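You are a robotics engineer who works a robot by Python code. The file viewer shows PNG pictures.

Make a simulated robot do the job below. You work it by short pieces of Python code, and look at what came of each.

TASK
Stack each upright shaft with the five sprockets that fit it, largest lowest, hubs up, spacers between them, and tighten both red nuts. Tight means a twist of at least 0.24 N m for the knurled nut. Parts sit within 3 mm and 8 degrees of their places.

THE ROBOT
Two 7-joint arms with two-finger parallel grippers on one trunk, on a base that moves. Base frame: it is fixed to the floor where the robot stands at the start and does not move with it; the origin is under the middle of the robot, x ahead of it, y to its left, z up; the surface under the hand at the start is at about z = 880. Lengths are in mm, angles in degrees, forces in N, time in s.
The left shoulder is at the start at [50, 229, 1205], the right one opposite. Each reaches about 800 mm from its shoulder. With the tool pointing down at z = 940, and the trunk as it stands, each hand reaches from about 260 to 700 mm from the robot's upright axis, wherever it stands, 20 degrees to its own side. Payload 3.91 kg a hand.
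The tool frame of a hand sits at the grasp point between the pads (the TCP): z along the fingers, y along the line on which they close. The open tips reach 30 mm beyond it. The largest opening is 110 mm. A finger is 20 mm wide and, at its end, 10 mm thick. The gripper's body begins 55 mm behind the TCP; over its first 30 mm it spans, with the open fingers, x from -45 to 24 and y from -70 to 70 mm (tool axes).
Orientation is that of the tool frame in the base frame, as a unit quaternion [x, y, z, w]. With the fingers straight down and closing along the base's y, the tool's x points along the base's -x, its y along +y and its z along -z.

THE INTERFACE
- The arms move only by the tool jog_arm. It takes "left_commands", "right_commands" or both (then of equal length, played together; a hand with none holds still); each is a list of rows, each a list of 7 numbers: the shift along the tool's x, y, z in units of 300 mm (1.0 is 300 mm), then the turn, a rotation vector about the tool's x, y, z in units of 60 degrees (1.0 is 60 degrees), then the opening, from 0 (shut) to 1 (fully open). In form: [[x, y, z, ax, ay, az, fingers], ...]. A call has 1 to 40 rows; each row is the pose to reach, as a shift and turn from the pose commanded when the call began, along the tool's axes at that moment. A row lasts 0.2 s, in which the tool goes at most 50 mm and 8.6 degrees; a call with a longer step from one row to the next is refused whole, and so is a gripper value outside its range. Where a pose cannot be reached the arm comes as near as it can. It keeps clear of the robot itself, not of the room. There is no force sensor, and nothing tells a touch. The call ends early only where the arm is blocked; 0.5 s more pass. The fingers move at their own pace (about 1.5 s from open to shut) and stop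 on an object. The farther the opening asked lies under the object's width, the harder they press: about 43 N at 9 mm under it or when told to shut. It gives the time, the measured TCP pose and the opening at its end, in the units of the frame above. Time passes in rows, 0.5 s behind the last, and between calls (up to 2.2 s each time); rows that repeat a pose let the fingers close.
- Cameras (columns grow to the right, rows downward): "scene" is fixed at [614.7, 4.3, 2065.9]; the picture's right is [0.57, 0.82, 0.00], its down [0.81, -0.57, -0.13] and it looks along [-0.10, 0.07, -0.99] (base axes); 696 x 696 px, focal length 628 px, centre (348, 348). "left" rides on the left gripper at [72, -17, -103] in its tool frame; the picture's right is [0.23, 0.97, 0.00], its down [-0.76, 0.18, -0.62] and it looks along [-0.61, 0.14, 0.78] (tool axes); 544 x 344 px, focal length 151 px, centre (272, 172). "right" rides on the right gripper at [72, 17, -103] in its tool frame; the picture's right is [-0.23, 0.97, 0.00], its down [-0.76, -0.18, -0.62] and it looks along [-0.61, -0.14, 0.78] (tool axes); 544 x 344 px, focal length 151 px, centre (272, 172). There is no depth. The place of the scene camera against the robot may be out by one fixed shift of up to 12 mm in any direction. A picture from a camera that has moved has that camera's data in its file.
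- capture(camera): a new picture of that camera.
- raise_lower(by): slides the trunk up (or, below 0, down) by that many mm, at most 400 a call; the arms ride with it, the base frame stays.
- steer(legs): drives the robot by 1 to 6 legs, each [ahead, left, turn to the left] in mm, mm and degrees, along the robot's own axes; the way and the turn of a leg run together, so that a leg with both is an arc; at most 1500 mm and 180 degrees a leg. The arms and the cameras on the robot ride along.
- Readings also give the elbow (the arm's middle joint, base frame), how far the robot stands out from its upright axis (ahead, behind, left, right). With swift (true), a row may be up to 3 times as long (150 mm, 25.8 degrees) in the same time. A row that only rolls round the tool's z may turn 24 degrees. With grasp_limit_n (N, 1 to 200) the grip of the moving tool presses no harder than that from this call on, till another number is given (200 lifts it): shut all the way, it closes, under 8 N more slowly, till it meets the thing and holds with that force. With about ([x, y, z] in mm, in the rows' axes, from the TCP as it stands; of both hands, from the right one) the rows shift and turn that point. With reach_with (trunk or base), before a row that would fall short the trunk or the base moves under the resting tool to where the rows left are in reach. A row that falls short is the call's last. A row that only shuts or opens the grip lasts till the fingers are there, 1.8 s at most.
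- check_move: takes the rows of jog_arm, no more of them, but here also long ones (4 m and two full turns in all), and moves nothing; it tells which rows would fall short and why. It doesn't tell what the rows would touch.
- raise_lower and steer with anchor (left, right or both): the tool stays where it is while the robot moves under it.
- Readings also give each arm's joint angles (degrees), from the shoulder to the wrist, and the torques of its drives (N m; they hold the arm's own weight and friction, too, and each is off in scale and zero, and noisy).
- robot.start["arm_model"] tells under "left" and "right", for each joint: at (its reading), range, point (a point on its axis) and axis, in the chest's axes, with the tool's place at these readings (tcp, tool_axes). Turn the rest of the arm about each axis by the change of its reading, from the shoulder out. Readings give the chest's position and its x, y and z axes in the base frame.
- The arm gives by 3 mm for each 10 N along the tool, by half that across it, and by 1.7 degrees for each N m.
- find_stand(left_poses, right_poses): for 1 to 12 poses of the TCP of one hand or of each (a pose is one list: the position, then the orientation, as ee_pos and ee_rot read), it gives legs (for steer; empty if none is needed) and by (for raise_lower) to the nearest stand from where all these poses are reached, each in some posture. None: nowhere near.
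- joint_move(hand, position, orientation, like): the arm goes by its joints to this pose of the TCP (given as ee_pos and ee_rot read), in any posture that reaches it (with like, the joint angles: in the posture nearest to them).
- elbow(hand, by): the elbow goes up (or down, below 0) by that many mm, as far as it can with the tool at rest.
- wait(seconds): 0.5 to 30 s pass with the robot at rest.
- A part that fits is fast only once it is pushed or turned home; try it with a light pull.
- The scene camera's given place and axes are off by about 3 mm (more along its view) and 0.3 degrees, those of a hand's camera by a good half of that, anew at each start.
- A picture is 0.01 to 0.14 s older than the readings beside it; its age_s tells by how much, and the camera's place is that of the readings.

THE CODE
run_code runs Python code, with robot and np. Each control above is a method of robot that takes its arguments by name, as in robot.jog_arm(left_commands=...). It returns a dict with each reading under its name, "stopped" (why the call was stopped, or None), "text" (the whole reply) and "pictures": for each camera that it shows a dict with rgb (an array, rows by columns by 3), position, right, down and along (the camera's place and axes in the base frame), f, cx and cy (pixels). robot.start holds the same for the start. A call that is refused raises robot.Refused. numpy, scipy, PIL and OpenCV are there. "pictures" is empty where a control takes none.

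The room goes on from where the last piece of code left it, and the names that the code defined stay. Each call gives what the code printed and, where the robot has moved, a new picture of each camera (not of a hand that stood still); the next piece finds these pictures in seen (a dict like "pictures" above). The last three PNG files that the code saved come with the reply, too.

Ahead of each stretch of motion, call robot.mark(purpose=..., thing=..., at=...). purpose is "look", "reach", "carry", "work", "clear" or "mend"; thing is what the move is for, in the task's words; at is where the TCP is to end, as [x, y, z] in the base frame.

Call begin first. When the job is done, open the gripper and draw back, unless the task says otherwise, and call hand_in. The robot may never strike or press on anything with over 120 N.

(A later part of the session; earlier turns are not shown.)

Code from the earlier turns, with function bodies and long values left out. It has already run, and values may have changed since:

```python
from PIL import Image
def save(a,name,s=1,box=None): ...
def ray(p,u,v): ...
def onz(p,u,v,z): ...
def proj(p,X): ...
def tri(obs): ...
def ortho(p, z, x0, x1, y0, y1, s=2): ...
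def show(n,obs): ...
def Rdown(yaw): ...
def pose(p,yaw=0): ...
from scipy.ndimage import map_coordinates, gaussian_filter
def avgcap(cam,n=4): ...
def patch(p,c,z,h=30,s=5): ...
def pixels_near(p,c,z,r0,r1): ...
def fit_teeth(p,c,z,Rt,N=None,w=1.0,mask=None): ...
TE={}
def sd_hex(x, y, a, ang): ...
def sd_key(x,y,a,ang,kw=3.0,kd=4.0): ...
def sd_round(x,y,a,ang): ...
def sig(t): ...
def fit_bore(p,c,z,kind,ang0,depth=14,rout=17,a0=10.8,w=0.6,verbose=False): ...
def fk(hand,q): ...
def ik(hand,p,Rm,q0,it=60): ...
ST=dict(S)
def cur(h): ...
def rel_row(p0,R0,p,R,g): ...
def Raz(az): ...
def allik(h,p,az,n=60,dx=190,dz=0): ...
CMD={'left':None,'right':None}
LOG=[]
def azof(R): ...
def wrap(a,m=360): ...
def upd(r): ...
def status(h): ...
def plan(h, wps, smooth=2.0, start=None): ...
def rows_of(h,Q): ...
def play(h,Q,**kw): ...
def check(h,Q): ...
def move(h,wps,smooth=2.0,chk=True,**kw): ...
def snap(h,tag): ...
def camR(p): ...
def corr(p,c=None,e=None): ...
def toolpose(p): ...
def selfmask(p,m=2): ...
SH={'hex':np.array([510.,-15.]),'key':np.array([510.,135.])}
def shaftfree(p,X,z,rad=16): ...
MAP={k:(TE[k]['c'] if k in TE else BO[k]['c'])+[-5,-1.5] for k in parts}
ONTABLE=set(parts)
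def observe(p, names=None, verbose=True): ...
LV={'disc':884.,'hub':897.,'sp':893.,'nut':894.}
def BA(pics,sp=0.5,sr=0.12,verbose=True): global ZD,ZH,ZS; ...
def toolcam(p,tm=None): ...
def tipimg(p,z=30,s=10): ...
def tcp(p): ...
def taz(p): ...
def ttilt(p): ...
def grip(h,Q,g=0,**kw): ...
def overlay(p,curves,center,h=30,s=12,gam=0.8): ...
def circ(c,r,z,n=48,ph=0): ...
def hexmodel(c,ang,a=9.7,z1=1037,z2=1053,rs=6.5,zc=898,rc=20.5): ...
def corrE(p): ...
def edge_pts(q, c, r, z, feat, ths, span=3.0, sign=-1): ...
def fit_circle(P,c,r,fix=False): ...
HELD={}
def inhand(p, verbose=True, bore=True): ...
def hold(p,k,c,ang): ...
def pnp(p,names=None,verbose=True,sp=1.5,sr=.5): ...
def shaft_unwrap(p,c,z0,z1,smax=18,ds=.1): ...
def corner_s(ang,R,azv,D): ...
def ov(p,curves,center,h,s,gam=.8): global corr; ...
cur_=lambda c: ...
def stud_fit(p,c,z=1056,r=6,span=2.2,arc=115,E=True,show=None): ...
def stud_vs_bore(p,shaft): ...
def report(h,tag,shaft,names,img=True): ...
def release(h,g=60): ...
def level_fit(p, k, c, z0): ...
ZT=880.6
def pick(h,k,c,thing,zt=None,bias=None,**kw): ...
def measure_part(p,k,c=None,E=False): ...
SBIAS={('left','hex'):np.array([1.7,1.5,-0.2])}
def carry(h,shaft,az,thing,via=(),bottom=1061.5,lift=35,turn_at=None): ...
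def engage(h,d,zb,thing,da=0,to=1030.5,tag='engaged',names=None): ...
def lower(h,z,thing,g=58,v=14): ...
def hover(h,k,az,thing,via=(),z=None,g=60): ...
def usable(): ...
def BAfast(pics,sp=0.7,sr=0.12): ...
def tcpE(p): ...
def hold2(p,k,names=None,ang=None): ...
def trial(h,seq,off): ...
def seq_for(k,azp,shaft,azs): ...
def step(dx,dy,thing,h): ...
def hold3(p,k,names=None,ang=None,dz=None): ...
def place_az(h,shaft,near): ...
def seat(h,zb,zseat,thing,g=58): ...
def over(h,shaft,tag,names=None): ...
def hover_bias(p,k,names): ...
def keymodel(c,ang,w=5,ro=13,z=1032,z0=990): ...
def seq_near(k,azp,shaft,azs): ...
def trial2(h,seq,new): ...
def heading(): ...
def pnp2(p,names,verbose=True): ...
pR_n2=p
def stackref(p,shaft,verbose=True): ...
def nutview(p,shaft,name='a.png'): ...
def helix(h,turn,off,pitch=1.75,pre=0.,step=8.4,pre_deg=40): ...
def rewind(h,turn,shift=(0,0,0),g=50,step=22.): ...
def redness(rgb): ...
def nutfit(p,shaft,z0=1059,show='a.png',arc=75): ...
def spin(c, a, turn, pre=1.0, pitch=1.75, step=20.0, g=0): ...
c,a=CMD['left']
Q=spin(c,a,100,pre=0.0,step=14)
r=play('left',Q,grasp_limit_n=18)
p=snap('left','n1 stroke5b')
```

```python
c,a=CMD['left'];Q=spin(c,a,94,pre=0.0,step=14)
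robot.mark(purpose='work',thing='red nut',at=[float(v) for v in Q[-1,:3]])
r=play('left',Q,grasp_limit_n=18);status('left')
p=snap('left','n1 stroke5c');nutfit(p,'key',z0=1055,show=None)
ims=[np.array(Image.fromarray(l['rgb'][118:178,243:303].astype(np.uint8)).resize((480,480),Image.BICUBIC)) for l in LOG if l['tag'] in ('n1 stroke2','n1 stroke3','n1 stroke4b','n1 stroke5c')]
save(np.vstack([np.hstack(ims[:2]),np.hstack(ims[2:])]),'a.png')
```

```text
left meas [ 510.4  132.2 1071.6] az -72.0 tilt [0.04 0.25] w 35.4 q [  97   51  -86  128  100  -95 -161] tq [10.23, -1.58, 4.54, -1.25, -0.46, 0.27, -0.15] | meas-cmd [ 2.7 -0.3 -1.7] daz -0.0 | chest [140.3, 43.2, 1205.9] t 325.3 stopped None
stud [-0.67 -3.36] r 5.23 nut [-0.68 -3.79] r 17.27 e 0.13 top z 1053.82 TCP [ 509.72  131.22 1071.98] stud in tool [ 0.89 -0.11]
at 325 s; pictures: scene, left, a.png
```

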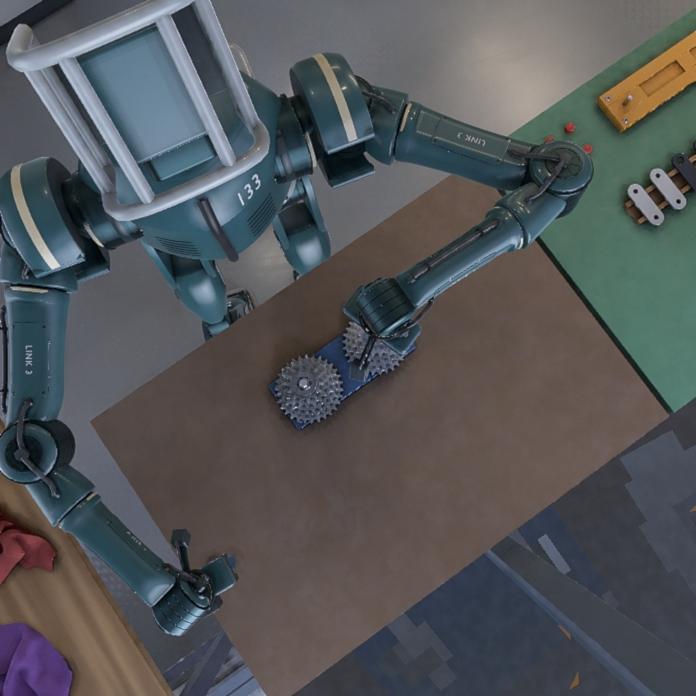

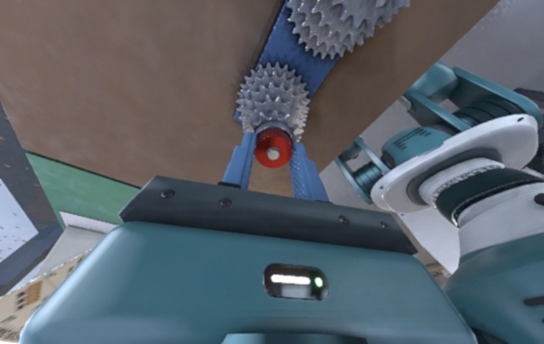

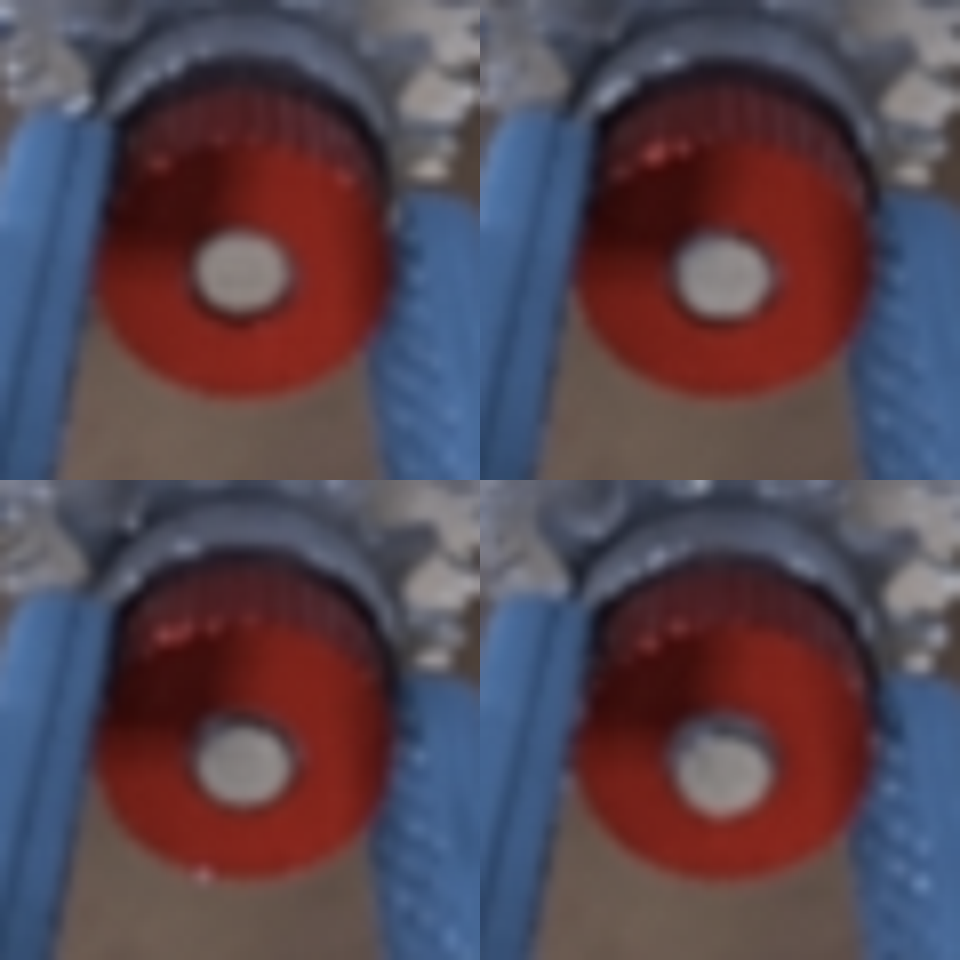

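```python
Q=rewind('left',324,shift=(0.0,-0.2,2.5),g=46)
c,a=Q[-1,:3],Q[-1,3]
Q=np.vstack([Q,np.r_[c,a,0],spin(c,a,216,pre=0.0,step=19)])
print(len(Q),check('left',Q))
robot.mark(purpose='work',thing='red nut',at=[float(v) for v in Q[-1,:3]])
play('left',Q,grasp_limit_n=20);status('left')
p=snap('left','n1 stroke6a');nutfit(p,'key',z0=1053)
```

```text
32 every row is in reach
left meas [ 510.6  133.2 1073.1] az 36.8 tilt [0.18 0.18] w 35.4 q [102  52 -91 129 101 -92 -53] tq [9.92, -2.54, 4.56, -0.8, -0.34, 0.48, -0.48] | meas-cmd [ 2.9  0.9 -1.6] daz 0.8 | chest [140.5, 43.3, 1205.4] t 333.3 stopped None
stud [ 2.05 -0.62] r 6.47 nut [ 1.32 -1.73] r 17.73 e 0.48 top z 1054.71 TCP [ 512.04  132.54 1074.63] stud in tool [ 0.93 -0.14]
at 333 s; pictures: scene, left, a.png
```

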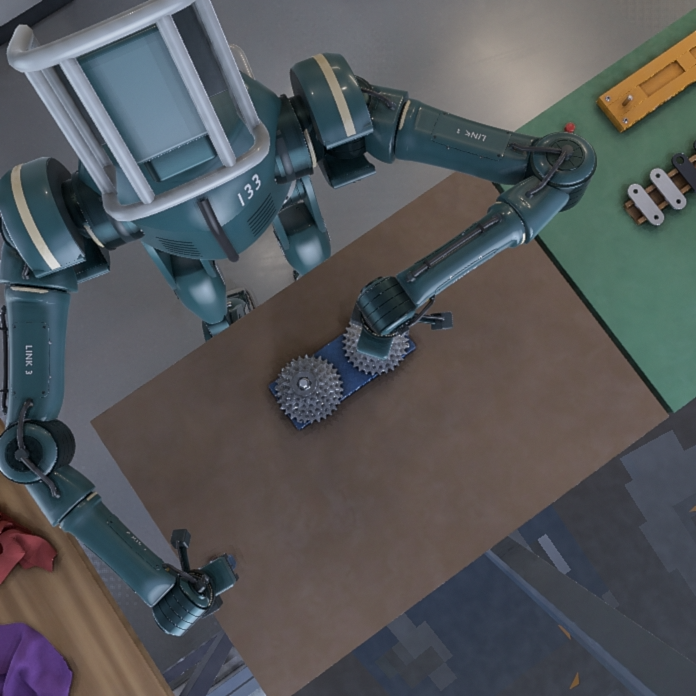

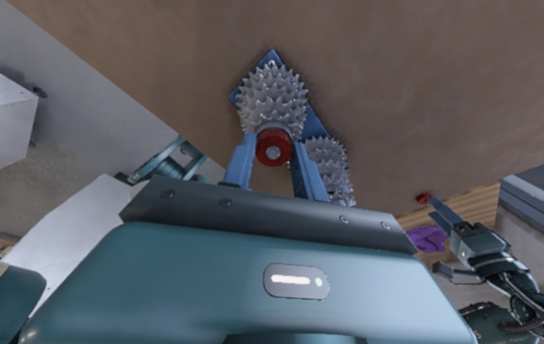

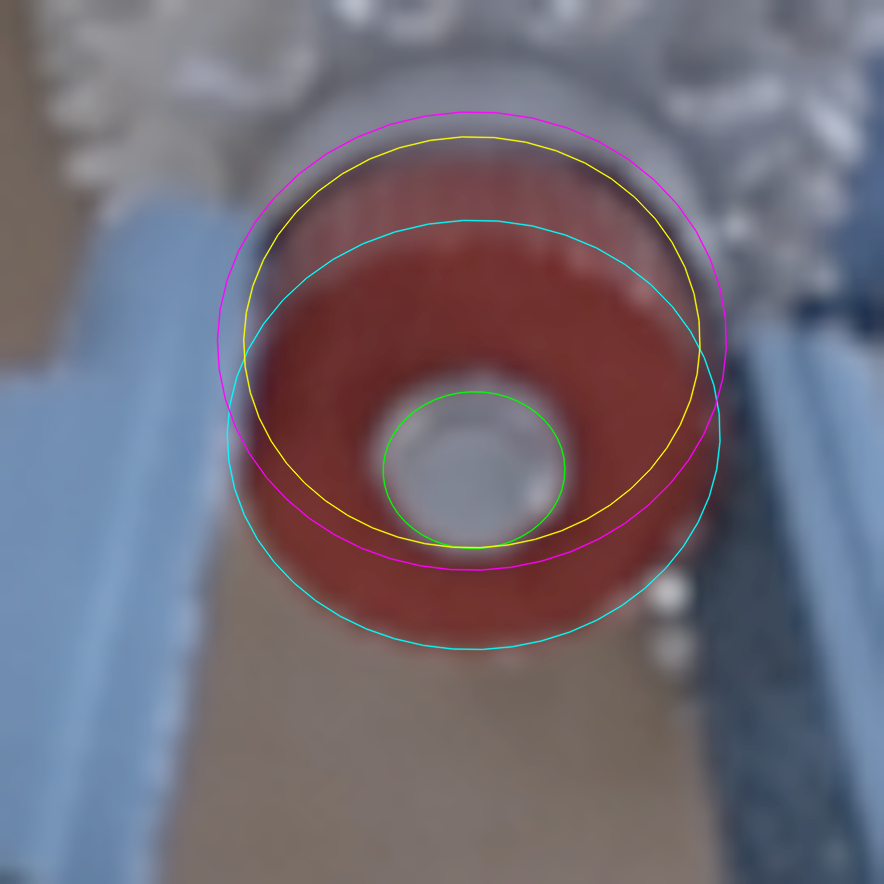

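```python
c,a=CMD['left'];Q=np.array([np.r_[c,a-x,0] for x in (4,9,14)])
robot.mark(purpose='work',thing='red nut',at=[float(v) for v in c])
play('left',Q,grasp_limit_n=28);status('left')
p=snap('left','n1 snug');nutfit(p,'key',z0=1053)
```

```text
left meas [ 510.6  133.1 1073.2] az 22.8 tilt [0.09 0.14] w 34.7 q [101  52 -90 129 101 -93 -67] tq [9.91, -0.89, 4.37, -0.78, -0.1, -0.09, -0.42] | meas-cmd [ 2.9  0.8 -1.5] daz 0.8 | chest [140.6, 43.0, 1205.4] t 334.2 stopped None
stud [3.02 0.39] r 6.58 nut [2.17 0.05] r 18.11 e 0.44 top z 1054.62 TCP [ 511.63  132.91 1072.94] stud in tool [ 2.43 -0.45]
at 334 s; pictures: scene, left, a.png
```

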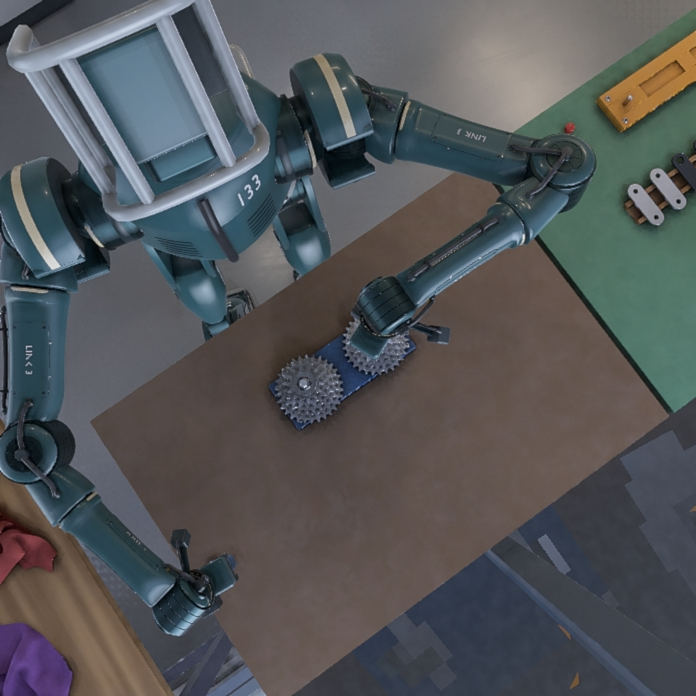

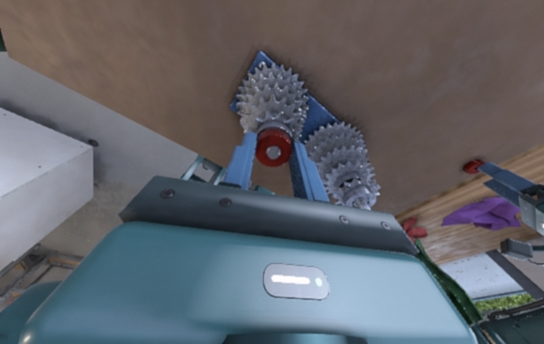

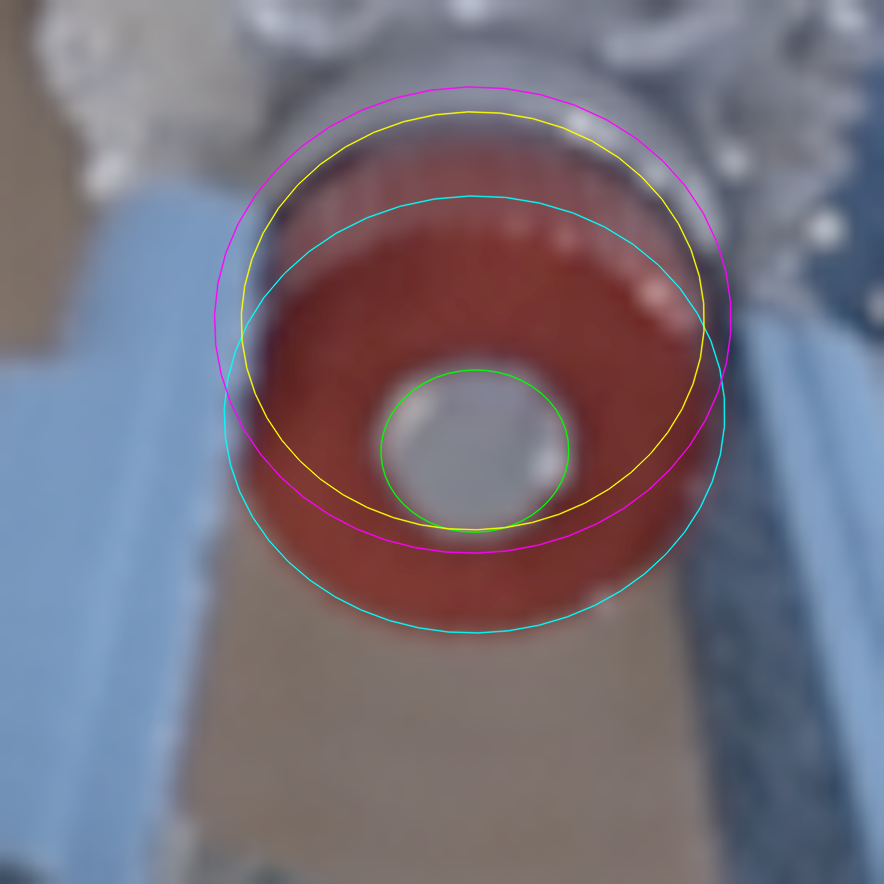

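```python
tq=[]
for i in range(8):
    r=robot.capture(camera='left')
    tq.append(r.get('left_joint torques',[np.nan]*7)[-1])
print(tq,r.get('clock'),list(r.keys()))
def unwrap_knurl(p,shaft,z=1047,r=17.2):
    q=corr(p);cs,zt,_=nutfit(p,shaft,z0=1053,show=None);cs=cs+0
    azc=np.degrees(np.arctan2(q['position'][1]-cs[1],q['position'][0]-cs[0]))
    th=np.arange(-55,55.1,.25);zs=np.arange(1054,1039,-.1)
    TH,Z=np.meshgrid(np.radians(azc+th),zs)
    P=np.stack([cs[0]+r*np.cos(TH),cs[1]+r*np.sin(TH),Z],-1).reshape(-1,3);uv=proj(q,P)-.5
    g=map_coordinates(q['rgb'].astype(float).mean(2),[uv[:,1],uv[:,0]],order=3).reshape(TH.shape)
    return th,g,azc
from scipy.ndimage import gaussian_filter1d
ims=[]
for l in LOG:
    if l['tag'] in('n1 stroke5b','n1 stroke6a','n1 snug'):
        th_,g,azc=unwrap_knurl(l,'key');hp=g-gaussian_filter1d(g,25,axis=1);ims.append(np.clip(128+hp*14,0,255))
        s=hp[40:110].mean(0)*np.hanning(len(th_));N=np.arange(20,80);F=[np.sum(s*np.exp(-1j*n*np.radians(th_))) for n in N];i=np.argmax(np.abs(F));print(l['tag'],'azc %.1f'%azc,N[i],abs(F[i]),np.degrees(np.angle(F[i])))
save(np.repeat(np.vstack(ims)[...,None],3,2).astype(np.uint8),'a.png',2)
```

```text
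[nan, nan, nan, nan, nan, nan, nan, nan] None ['stopped', 'text', 'taken', 'pictures']
stud [2.56 0.23] r 6.55 nut [ 1.36 -0.81] r 18.35 e 0.53 top z 1055.87 TCP [ 511.48  132.67 1072.62] stud in tool [ 2.15 -0.6 ]
n1 stroke5b azc 36.2 32 189.10015372763752 -107.79074154891259
stud [ 2.05 -0.62] r 6.47 nut [ 1.32 -1.73] r 17.73 e 0.48 top z 1054.71 TCP [ 512.04  132.54 1074.63] stud in tool [ 0.93 -0.14]
n1 stroke6a azc 51.2 32 130.32653835246415 69.92838021533323
stud [3.02 0.39] r 6.58 nut [2.17 0.05] r 18.11 e 0.44 top z 1054.62 TCP [ 511.63  132.91 1072.94] stud in tool [ 2.43 -0.45]
n1 snug azc 37.4 33 158.67093666200526 -78.6764138917852
at 334 s; pictures: a.png
```

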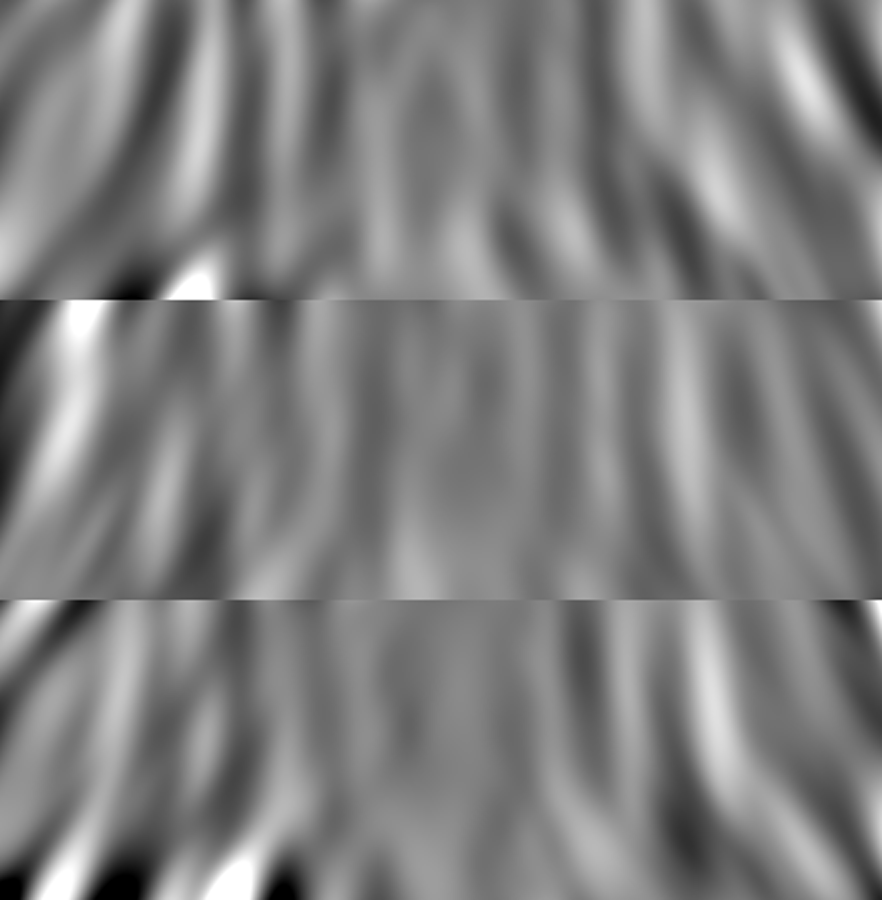

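```python
c,a=CMD['left'];goal=np.array([490.,310.,1115.])
robot.mark(purpose='clear',thing='red nut',at=[float(v) for v in goal])
release('left',58)
move('left',[dict(z=1108,v=25),dict(p=goal,az=a+25)],smooth=1.6)
p=snap('left','left clear')
```

```text
left meas [ 510.6  133.1 1073.2] az 22.4 tilt [ 0.25 -0.07] w 57.6 q [101  52 -90 129 101 -93 -67] tq [9.99, -1.21, 4.05, -0.87, -0.05, -0.05, -0.05] | meas-cmd [ 2.9  0.8 -1.5] daz 0.4 | chest [140.6, 43.0, 1205.4] t 334.9 stopped None
left meas [ 491.8  310.4 1115.6] az 47.0 tilt [ 0.09 -0.21] w 57.6 q [ 108   89  -84  134  108 -107  -72] tq [4.82, -3.96, 3.59, -1.1, -0.09, -0.17, 0.02] | meas-cmd [1.8 0.4 0.6] daz 0.0 | chest [139.8, 43.1, 1201.6] t 336.8 stopped None
at 337 s; pictures: scene, left
```

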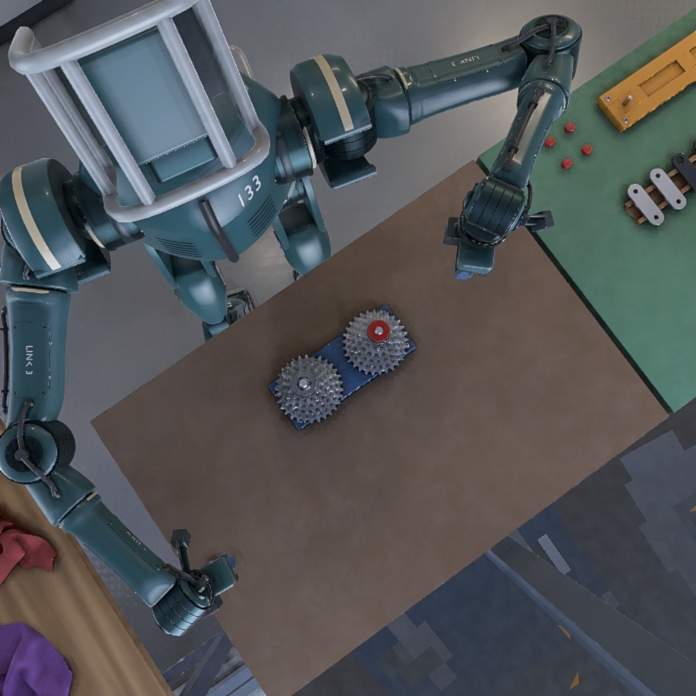

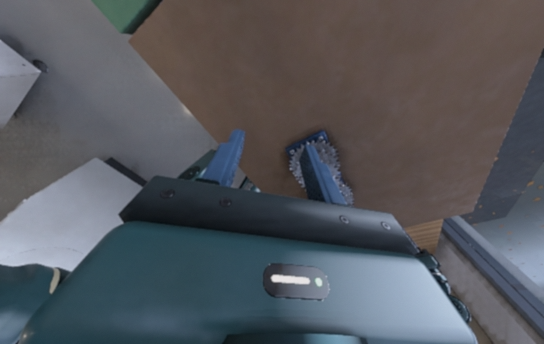

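```python
LV['nut']=892.6
r=robot.wait(seconds=0.5) if False else None
p=snap('right','n2 hover2');T,R=tcp(p);c,a=measure_part(p,'n2');print(np.round(T,2),np.round(T-CMD['right'][0],2),p['ee'][0],'rel',np.round(c-T[:2],2))
T0,_=tcp(pR_n2);c0_,_=measure_part(pR_n2,'n2');print(np.round(T0,2),'rel',np.round(c0_-T0[:2],2))
p['E']=np.zeros(6)
save(ov(p,[(circ(c,17.8,892.6),(0,255,255)),(circ(c,17.8,880.6),(255,255,0)),(circ(c,5.9,892.6),(0,255,0))],np.r_[c,888],28,16,.7),'a.png')
```

```text
n2 centre [ 682.26 -339.17] -map [ 1.22 -2.06] ang 0.0 (map 0.0, bore 0.0) bore c [ 682.26 -339.17] a 6.07 
[ 680.13 -338.14  942.23] [ 2.59  3.47 -2.77] [ 679.9 -338.5  944. ] rel [ 2.13 -1.03]
n2 centre [ 681.53 -338.74] -map [ 0.49 -1.63] ang 0.0 (map 0.0, bore 0.0) bore c [ 681.53 -338.74] a 5.93 
[ 678.93 -337.89  941.87] rel [ 2.6  -0.86]
at 337 s; pictures: a.png
```

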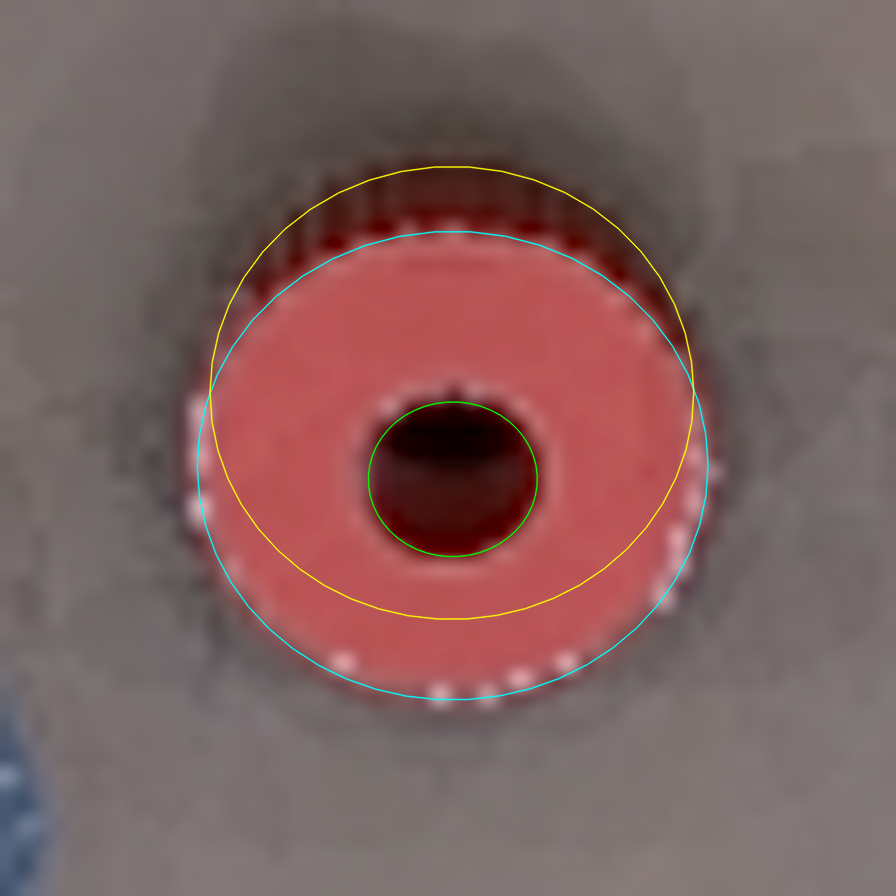

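```python
MAP['n2']=np.array([682.0,-338.95]);th='red nut'
p=pick('right','n2',MAP['n2'],th,zt=ZT+2.8,bias=np.array([2.0,3.6,-1.6]))
hold3(p,'n2',[])
print(HELD['right'])
im=patch(corrE(p),MAP['n2'],LV['nut'],30,14);save((255*(im/255.)**.7).astype(np.uint8),'a.png')
```

```text
right meas [ 682.8 -339.1  913.3] az 174.4 tilt [0.13 0.22] w 34.7 q [  82   25  -94   47  -90   79 -166] tq [13.61, 0.66, 3.76, -1.02, -0.15, -0.12, 0.0] | meas-cmd [ 2.8  3.4 -1.7] daz -0.6 | chest [139.7, 43.2, 1201.6] t 338.7 stopped None
TCP [ 683.77 -337.51  913.35] -cmd [ 3.77  5.04 -1.65] az 174.57
no landmarks
z estimates [913.3 912.8]
n2 centre [ 683.38 -337.78] -map [1.38 1.17] ang 0.0 (map 0.0, bore 0.0) bore c [ 683.38 -337.78] a 6.12 
held n2 off [ 0.42 -0.45 28.  ] z0 913.16 bias [ 3.77  5.04 -1.84] daz -0.43
{'k': 'n2', 'z0': np.float64(913.1636604724359), 'az0': np.float64(174.57273664242538), 'off': array([ 0.41922514, -0.45419601, 27.99710939]), 'ang': np.float64(0.0), 'daz': np.float64(-0.427263357574617)}
at 339 s; pictures: scene, right, a.png
```

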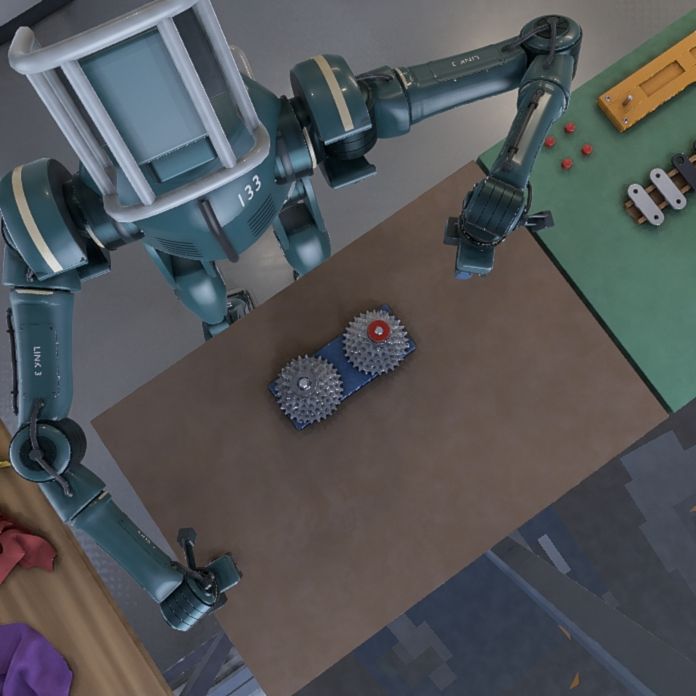

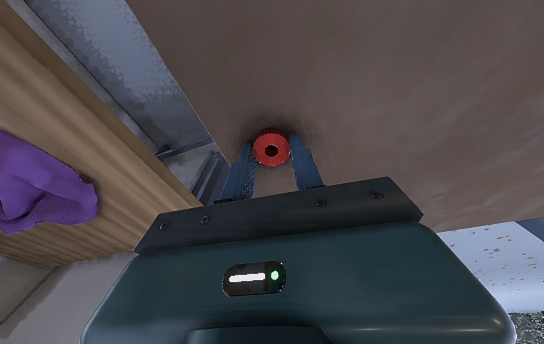

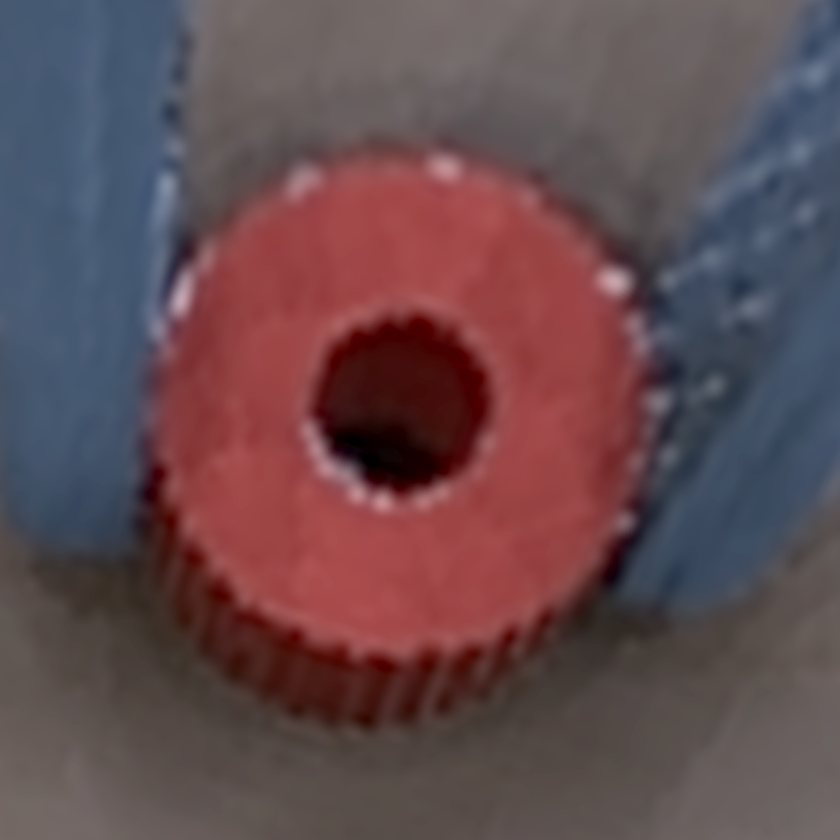

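```python
SBIAS['right','hex']=np.array([3.8,5.0,0.8])
HELD['right']['off'][:2]=[0.4,-0.25]
carry('right','hex',220,th,via=[(610,-200,1070)],lift=30,bottom=1062.5)
p,d,zb=over('right','hex','n2 over',names=[])
stackref(p,'hex');stackref(p,'key')
cv=[(circ(SH['hex'],19.8,1040.7),(0,255,0)),(circ(SH['hex'],TE['H5']['R']+2,1028.3),(255,255,0)),(circ(SH['hex'],5,1057.6),(255,0,0))]
save(ov(p,cv,np.r_[SH['hex'],1045],40,12,.8),'a.png')
print(ST.get("right joints allow a turn about the tool's z of"))
```

```text
right meas [ 511.4  -16.6 1095. ] az -140.4 tilt [-0.12  0.32] w 0.2 q [ 100   12  -86  100  -79   94 -144] tq [10.78, 1.34, 5.77, -1.36, -0.15, -0.2, 0.01] | meas-cmd [4.4 4.4 0.7] daz -0.4 | chest [140.3, 41.8, 1203.5] t 341.9 stopped None
no landmarks
TCP [ 512.65  -16.66 1094.34] az -140.29 tilt [0.02 0.43] {'pred': [512.52, -16.9], 'pang': 45.13, 'bore': [509.84, -18.35], 'bang': 45.13, 'a': 11.19, 'bottom': 1061.86}
bias [5.61 4.29 0.07] err [-1.82  0.5 ] err by bore [0.86 1.95] bottom 1061.9 cmd [ 507.05  -20.95 1094.26] 220.0
H1 [ 1.02 -1.  ] R 59.91 (60.28) ph 6.1
H2 [ 0.75 -0.7 ] R 50.27 (52.32) ph 11.9
H3 [ 1.1  -1.03] R 44.25 (44.31) ph 13.3
H4 [1.76 0.61] R 37.36 (36.14) ph 9.4
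H5 [ 0.73 -0.31] R 27.48 (28.32) ph 5.0
K1 [ 0.29 -1.56] R 58.02 (58.37) ph 10.5
K2 [ 1.18 -1.54] R 50.06 (50.18) ph 11.2
K3 [-0.92 -2.09] R 42.19 (42.15) ph 14.7
K4 [ 0.4  -2.22] R 33.85 (34.32) ph 16.5
K5 [ 2.61 -5.66] R 28.60 (26.44) ph 16.7
[360.0, -30.0]
at 342 s; pictures: scene, right, a.png
```

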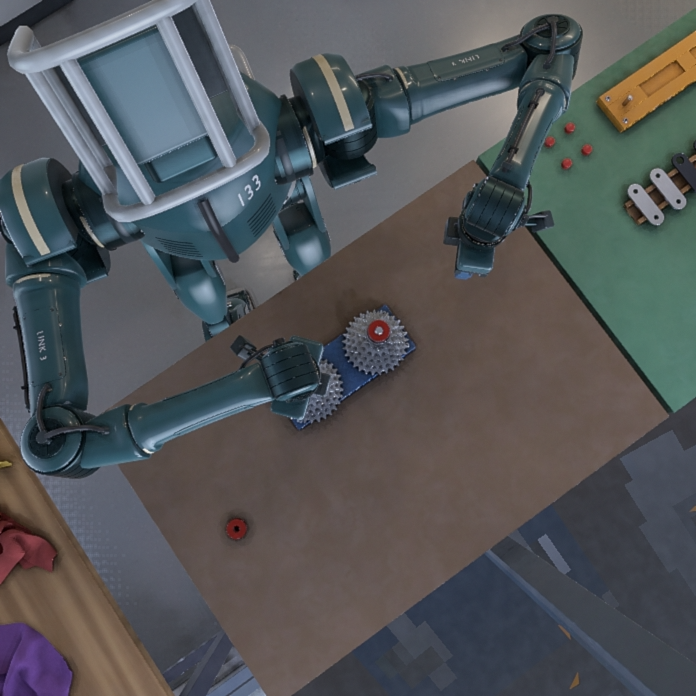

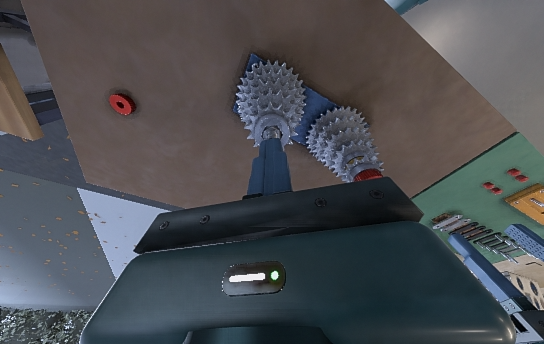

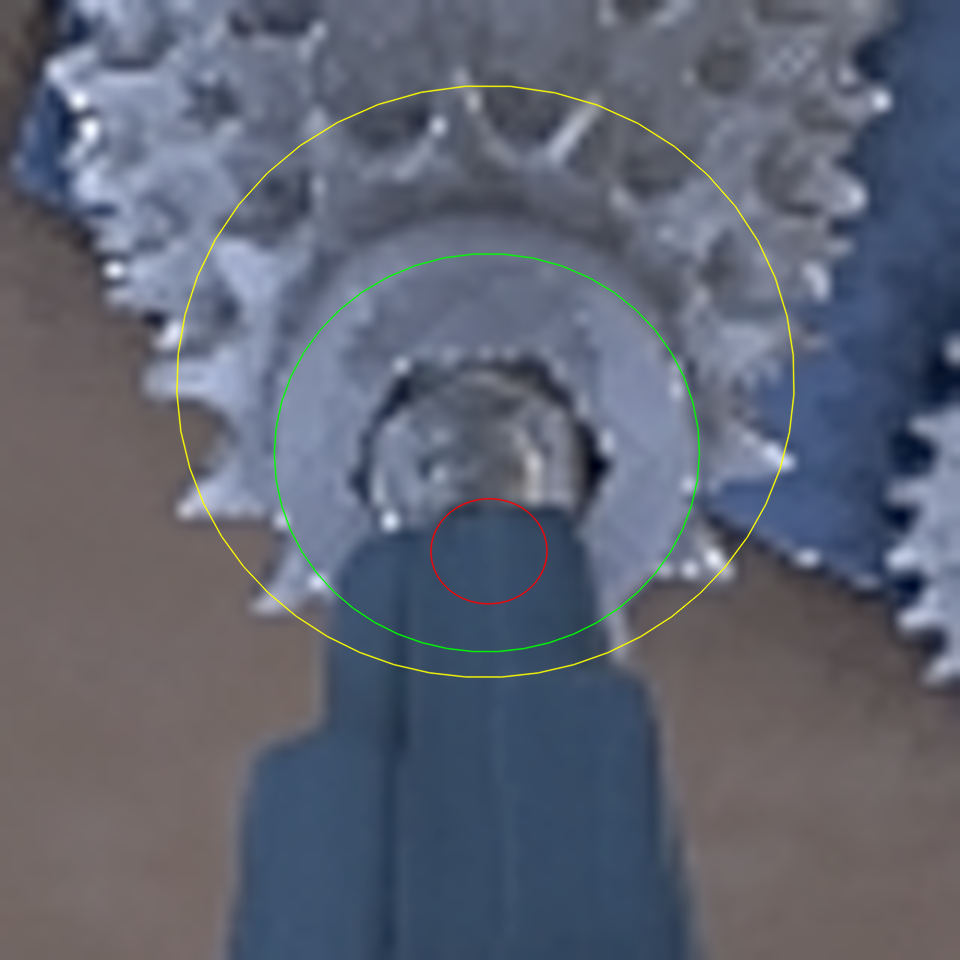

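```python
pd=p;q=corr(pd)
red=redness(q['rgb']);m=np.zeros(red.shape,bool);m[85:125,100:145]=True;m&=red>45
V,U=np.nonzero(m);print(U.mean(),V.mean(),m.sum())
def back(q,u,v,z):
    d=q['along']+q['right']*(u-q['cx'])/q['f']+q['down']*(v-q['cy'])/q['f'];return q['position']+d*(z-q['position'][2])/d[2]
c=back(q,U.mean()+.5,V.mean()+.5,888)[:2];print(c)
c,a=measure_part(pd,'n2',c=c)
sc=avgcap('scene');red=redness(sc['rgb']);m=np.zeros(red.shape,bool);m[505:555,210:262]=True;m&=red>55;V,U=np.nonzero(m);print('scene',back(sc,U.mean()+.5,V.mean()+.5,892))
s0=[l for l in LOG if l['hand']=='scene'];print(len(s0))
save(pd['rgb'],'a.png',12,(90,75,155,135))
ims=[]
for l in LOG:
    if l['tag'] in ('b3 gripped','b4 gripped','n2 gripped','n1 gripped'):
        print(l['tag'],l['hand'],l['w'],np.round(l['ee'][0],1),np.round(tcp(l)[0],1))
        ims.append(np.array(Image.fromarray(l['rgb'][118:178,240:304].astype(np.uint8)).resize((512,480),Image.BICUBIC)))
save(np.vstack([np.hstack(ims[:2]),np.hstack(ims[2:])]),'b.png')
```

```text
120.4 103.9090909090909 330
[ 646.82090069 -273.71719325]
n2 centre [ 645.78 -271.38] -map [-36.22  67.57] ang 0.0 (map 0.0, bore 0.0) bore c [ 645.78 -271.38] a 5.87 
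scene [ 648.21643457 -267.50879436  892.        ]
0
b3 gripped right 34.2 [ 781.2 -143.4  913.4] [ 780.7 -142.9  912.7]
b4 gripped right 34.4 [ 773.5 -337.1  912.2] [ 773.1 -336.3  913.9]
n1 gripped left 34.0 [814.1 170.  913.9] [815.5 171.9 914.3]
n2 gripped right 34.7 [ 682.8 -339.1  913.3] [ 683.8 -337.5  913.3]
at 342 s; pictures: a.png, b.png
```

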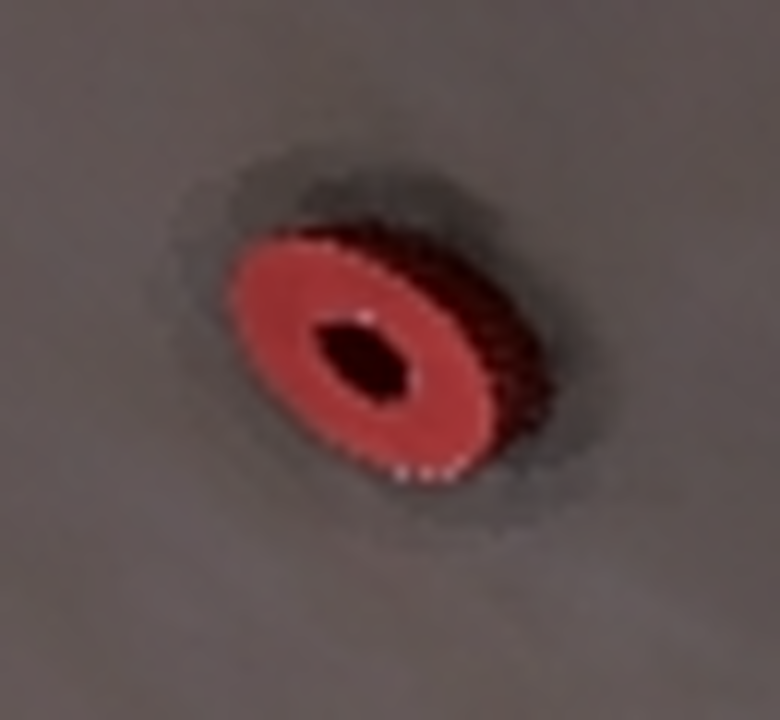

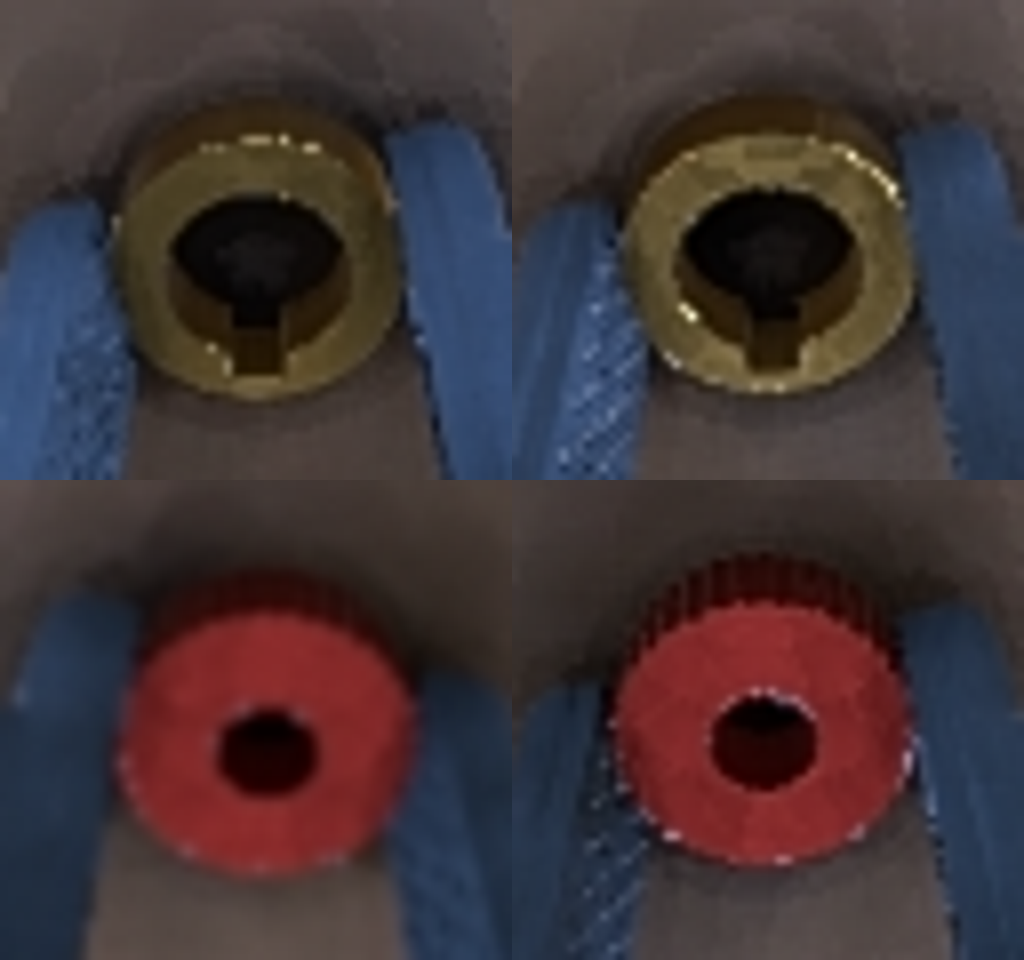

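```python
MAP['n2']=np.array([646.5,-269.8]);ONTABLE.add('n2');m=MAP['n2'];b=np.array([2.6,4.2,-1.0])
robot.mark(purpose='mend',thing='red nut',at=[float(m[0]),float(m[1]),945.])
c0,a0=CMD['right']
move('right',[dict(p=c0+[12,-22,10],g=8,az=217),dict(p=(572,-135,1070),az=200,g=45),dict(p=(m[0]-b[0],m[1]-b[1],973),az=180,g=60),dict(z=945,v=22)],grasp_limit_n=200)
p=snap('right','n2 hover3');T,R=tcp(p);c,a=measure_part(p,'n2');print(np.round(T,2),np.round(T-CMD['right'][0],2),p['ee'][0],'rel',np.round(c-T[:2],2))
p['E']=np.zeros(6)
save(ov(p,[(circ(c,17.8,892.6),(0,255,255)),(circ(c,17.8,880.6),(255,255,0))],np.r_[c,888],28,16,.7),'a.png')
```

```text
right meas [ 645.8 -270.   944.3] az 179.7 tilt [0.12 0.57] w 59.8 q [  85   30  -95   70  -91   81 -152] tq [12.73, 0.23, 5.04, -0.28, -0.15, -0.18, -0.02] | meas-cmd [ 1.9  4.  -0.7] daz -0.3 | chest [139.6, 43.6, 1205.9] t 345.1 stopped None
n2 centre [ 645.13 -271.05] -map [-1.37 -1.25] ang 0.0 (map 0.0, bore 0.0) bore c [ 645.13 -271.05] a 6.06 
[ 646.63 -268.98  943.69] [ 2.73  5.02 -1.31] [ 645.8 -270.   944.3] rel [-1.49 -2.06]
at 345 s; pictures: scene, right, a.png
```

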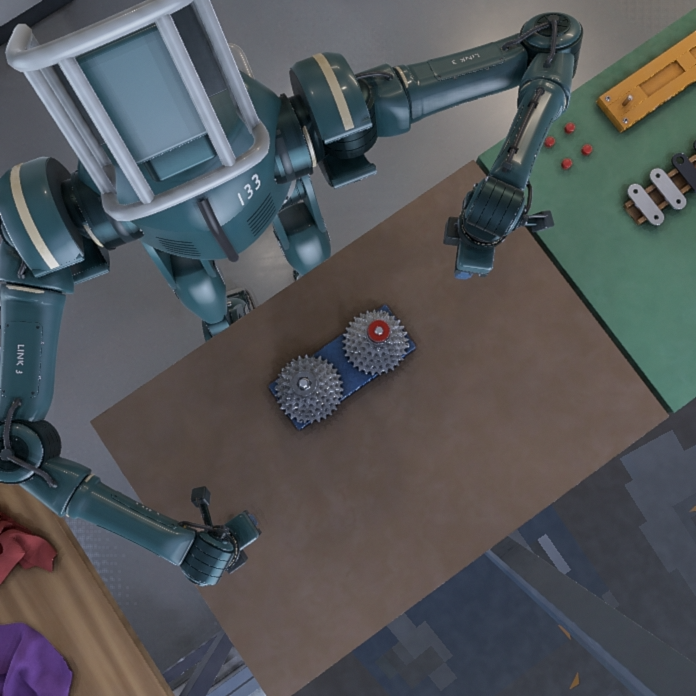

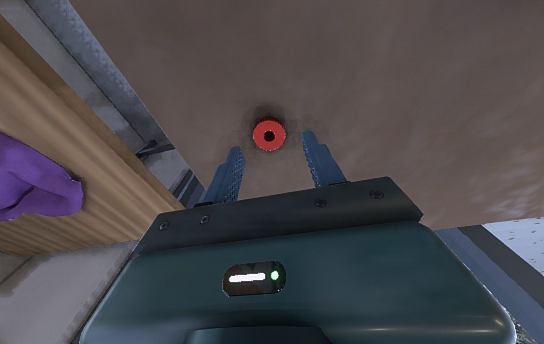

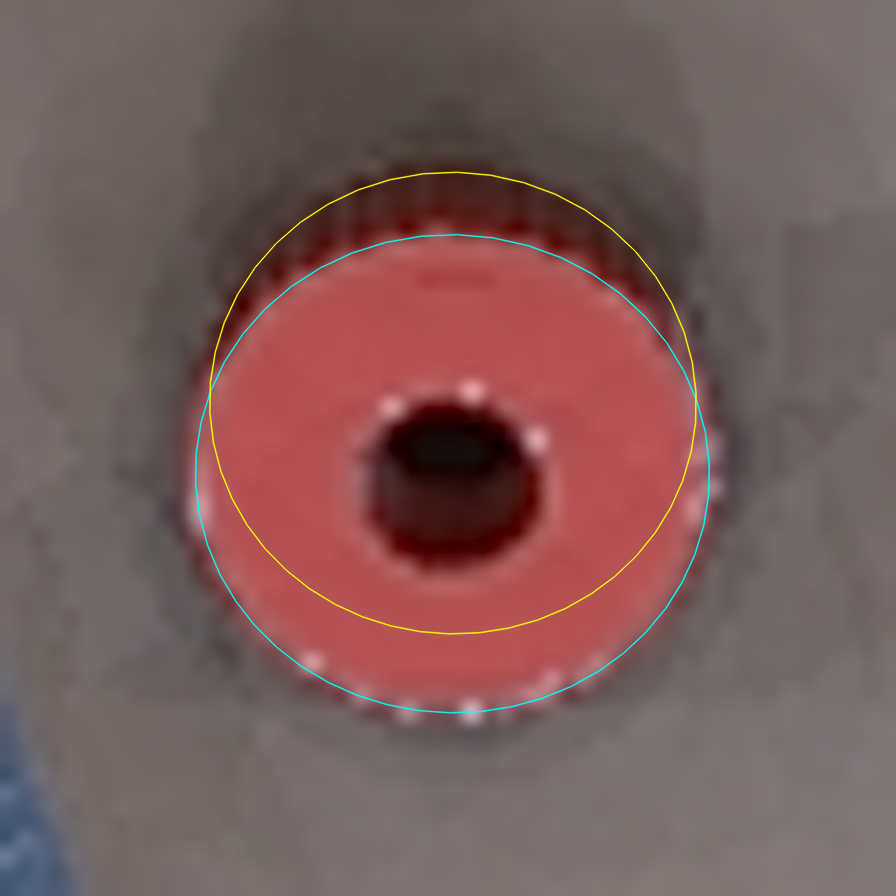

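```python
MAP['n2']=np.array([645.1,-271.0]);goal=np.r_[MAP['n2'],ZT+1.5+30]-np.array([2.8,5.0,-1.1])
robot.mark(purpose='mend',thing='red nut',at=[float(v) for v in goal])
Q=plan('right',[dict(p=np.r_[goal[:2],goal[2]+14],v=20),dict(p=goal,v=12)],smooth=1.2)
grip('right',Q,grasp_limit_n=200)
p=snap('right','n2 gripped2');hold3(p,'n2',[]);print(HELD['right'])
ims=[np.array(Image.fromarray(l['rgb'][118:178,240:304].astype(np.uint8)).resize((640,600),Image.BICUBIC)) for l in LOG if l['tag'] in ('n2 gripped','n2 gripped2')]
save(np.hstack(ims),'a.png')
```

```text
right meas [ 646.3 -271.4  912.1] az 179.7 tilt [0.12 0.57] w 34.4 q [  82   29  -96   69  -93   78 -153] tq [12.75, 0.22, 4.89, -0.73, -0.08, -0.1, -0.07] | meas-cmd [ 4.   4.6 -1.1] daz -0.3 | chest [139.6, 43.7, 1205.9] t 346.8 stopped None
no landmarks
z estimates [910.7 911.6]
n2 centre [ 644.5  -271.74] -map [-0.6  -0.74] ang 0.0 (map 0.0, bore 0.0) bore c [ 644.5  -271.74] a 6.01 
held n2 off [ 0.77 -0.27 28.  ] z0 910.97 bias [ 2.92  4.3  -2.23] daz -0.29
{'k': 'n2', 'z0': np.float64(910.9730304523091), 'az0': np.float64(179.71050601169947), 'off': array([ 0.76844969, -0.27136472, 27.99737614]), 'ang': np.float64(0.0), 'daz': np.float64(-0.28949398830053497)}
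at 347 s; pictures: scene, right, a.png
```

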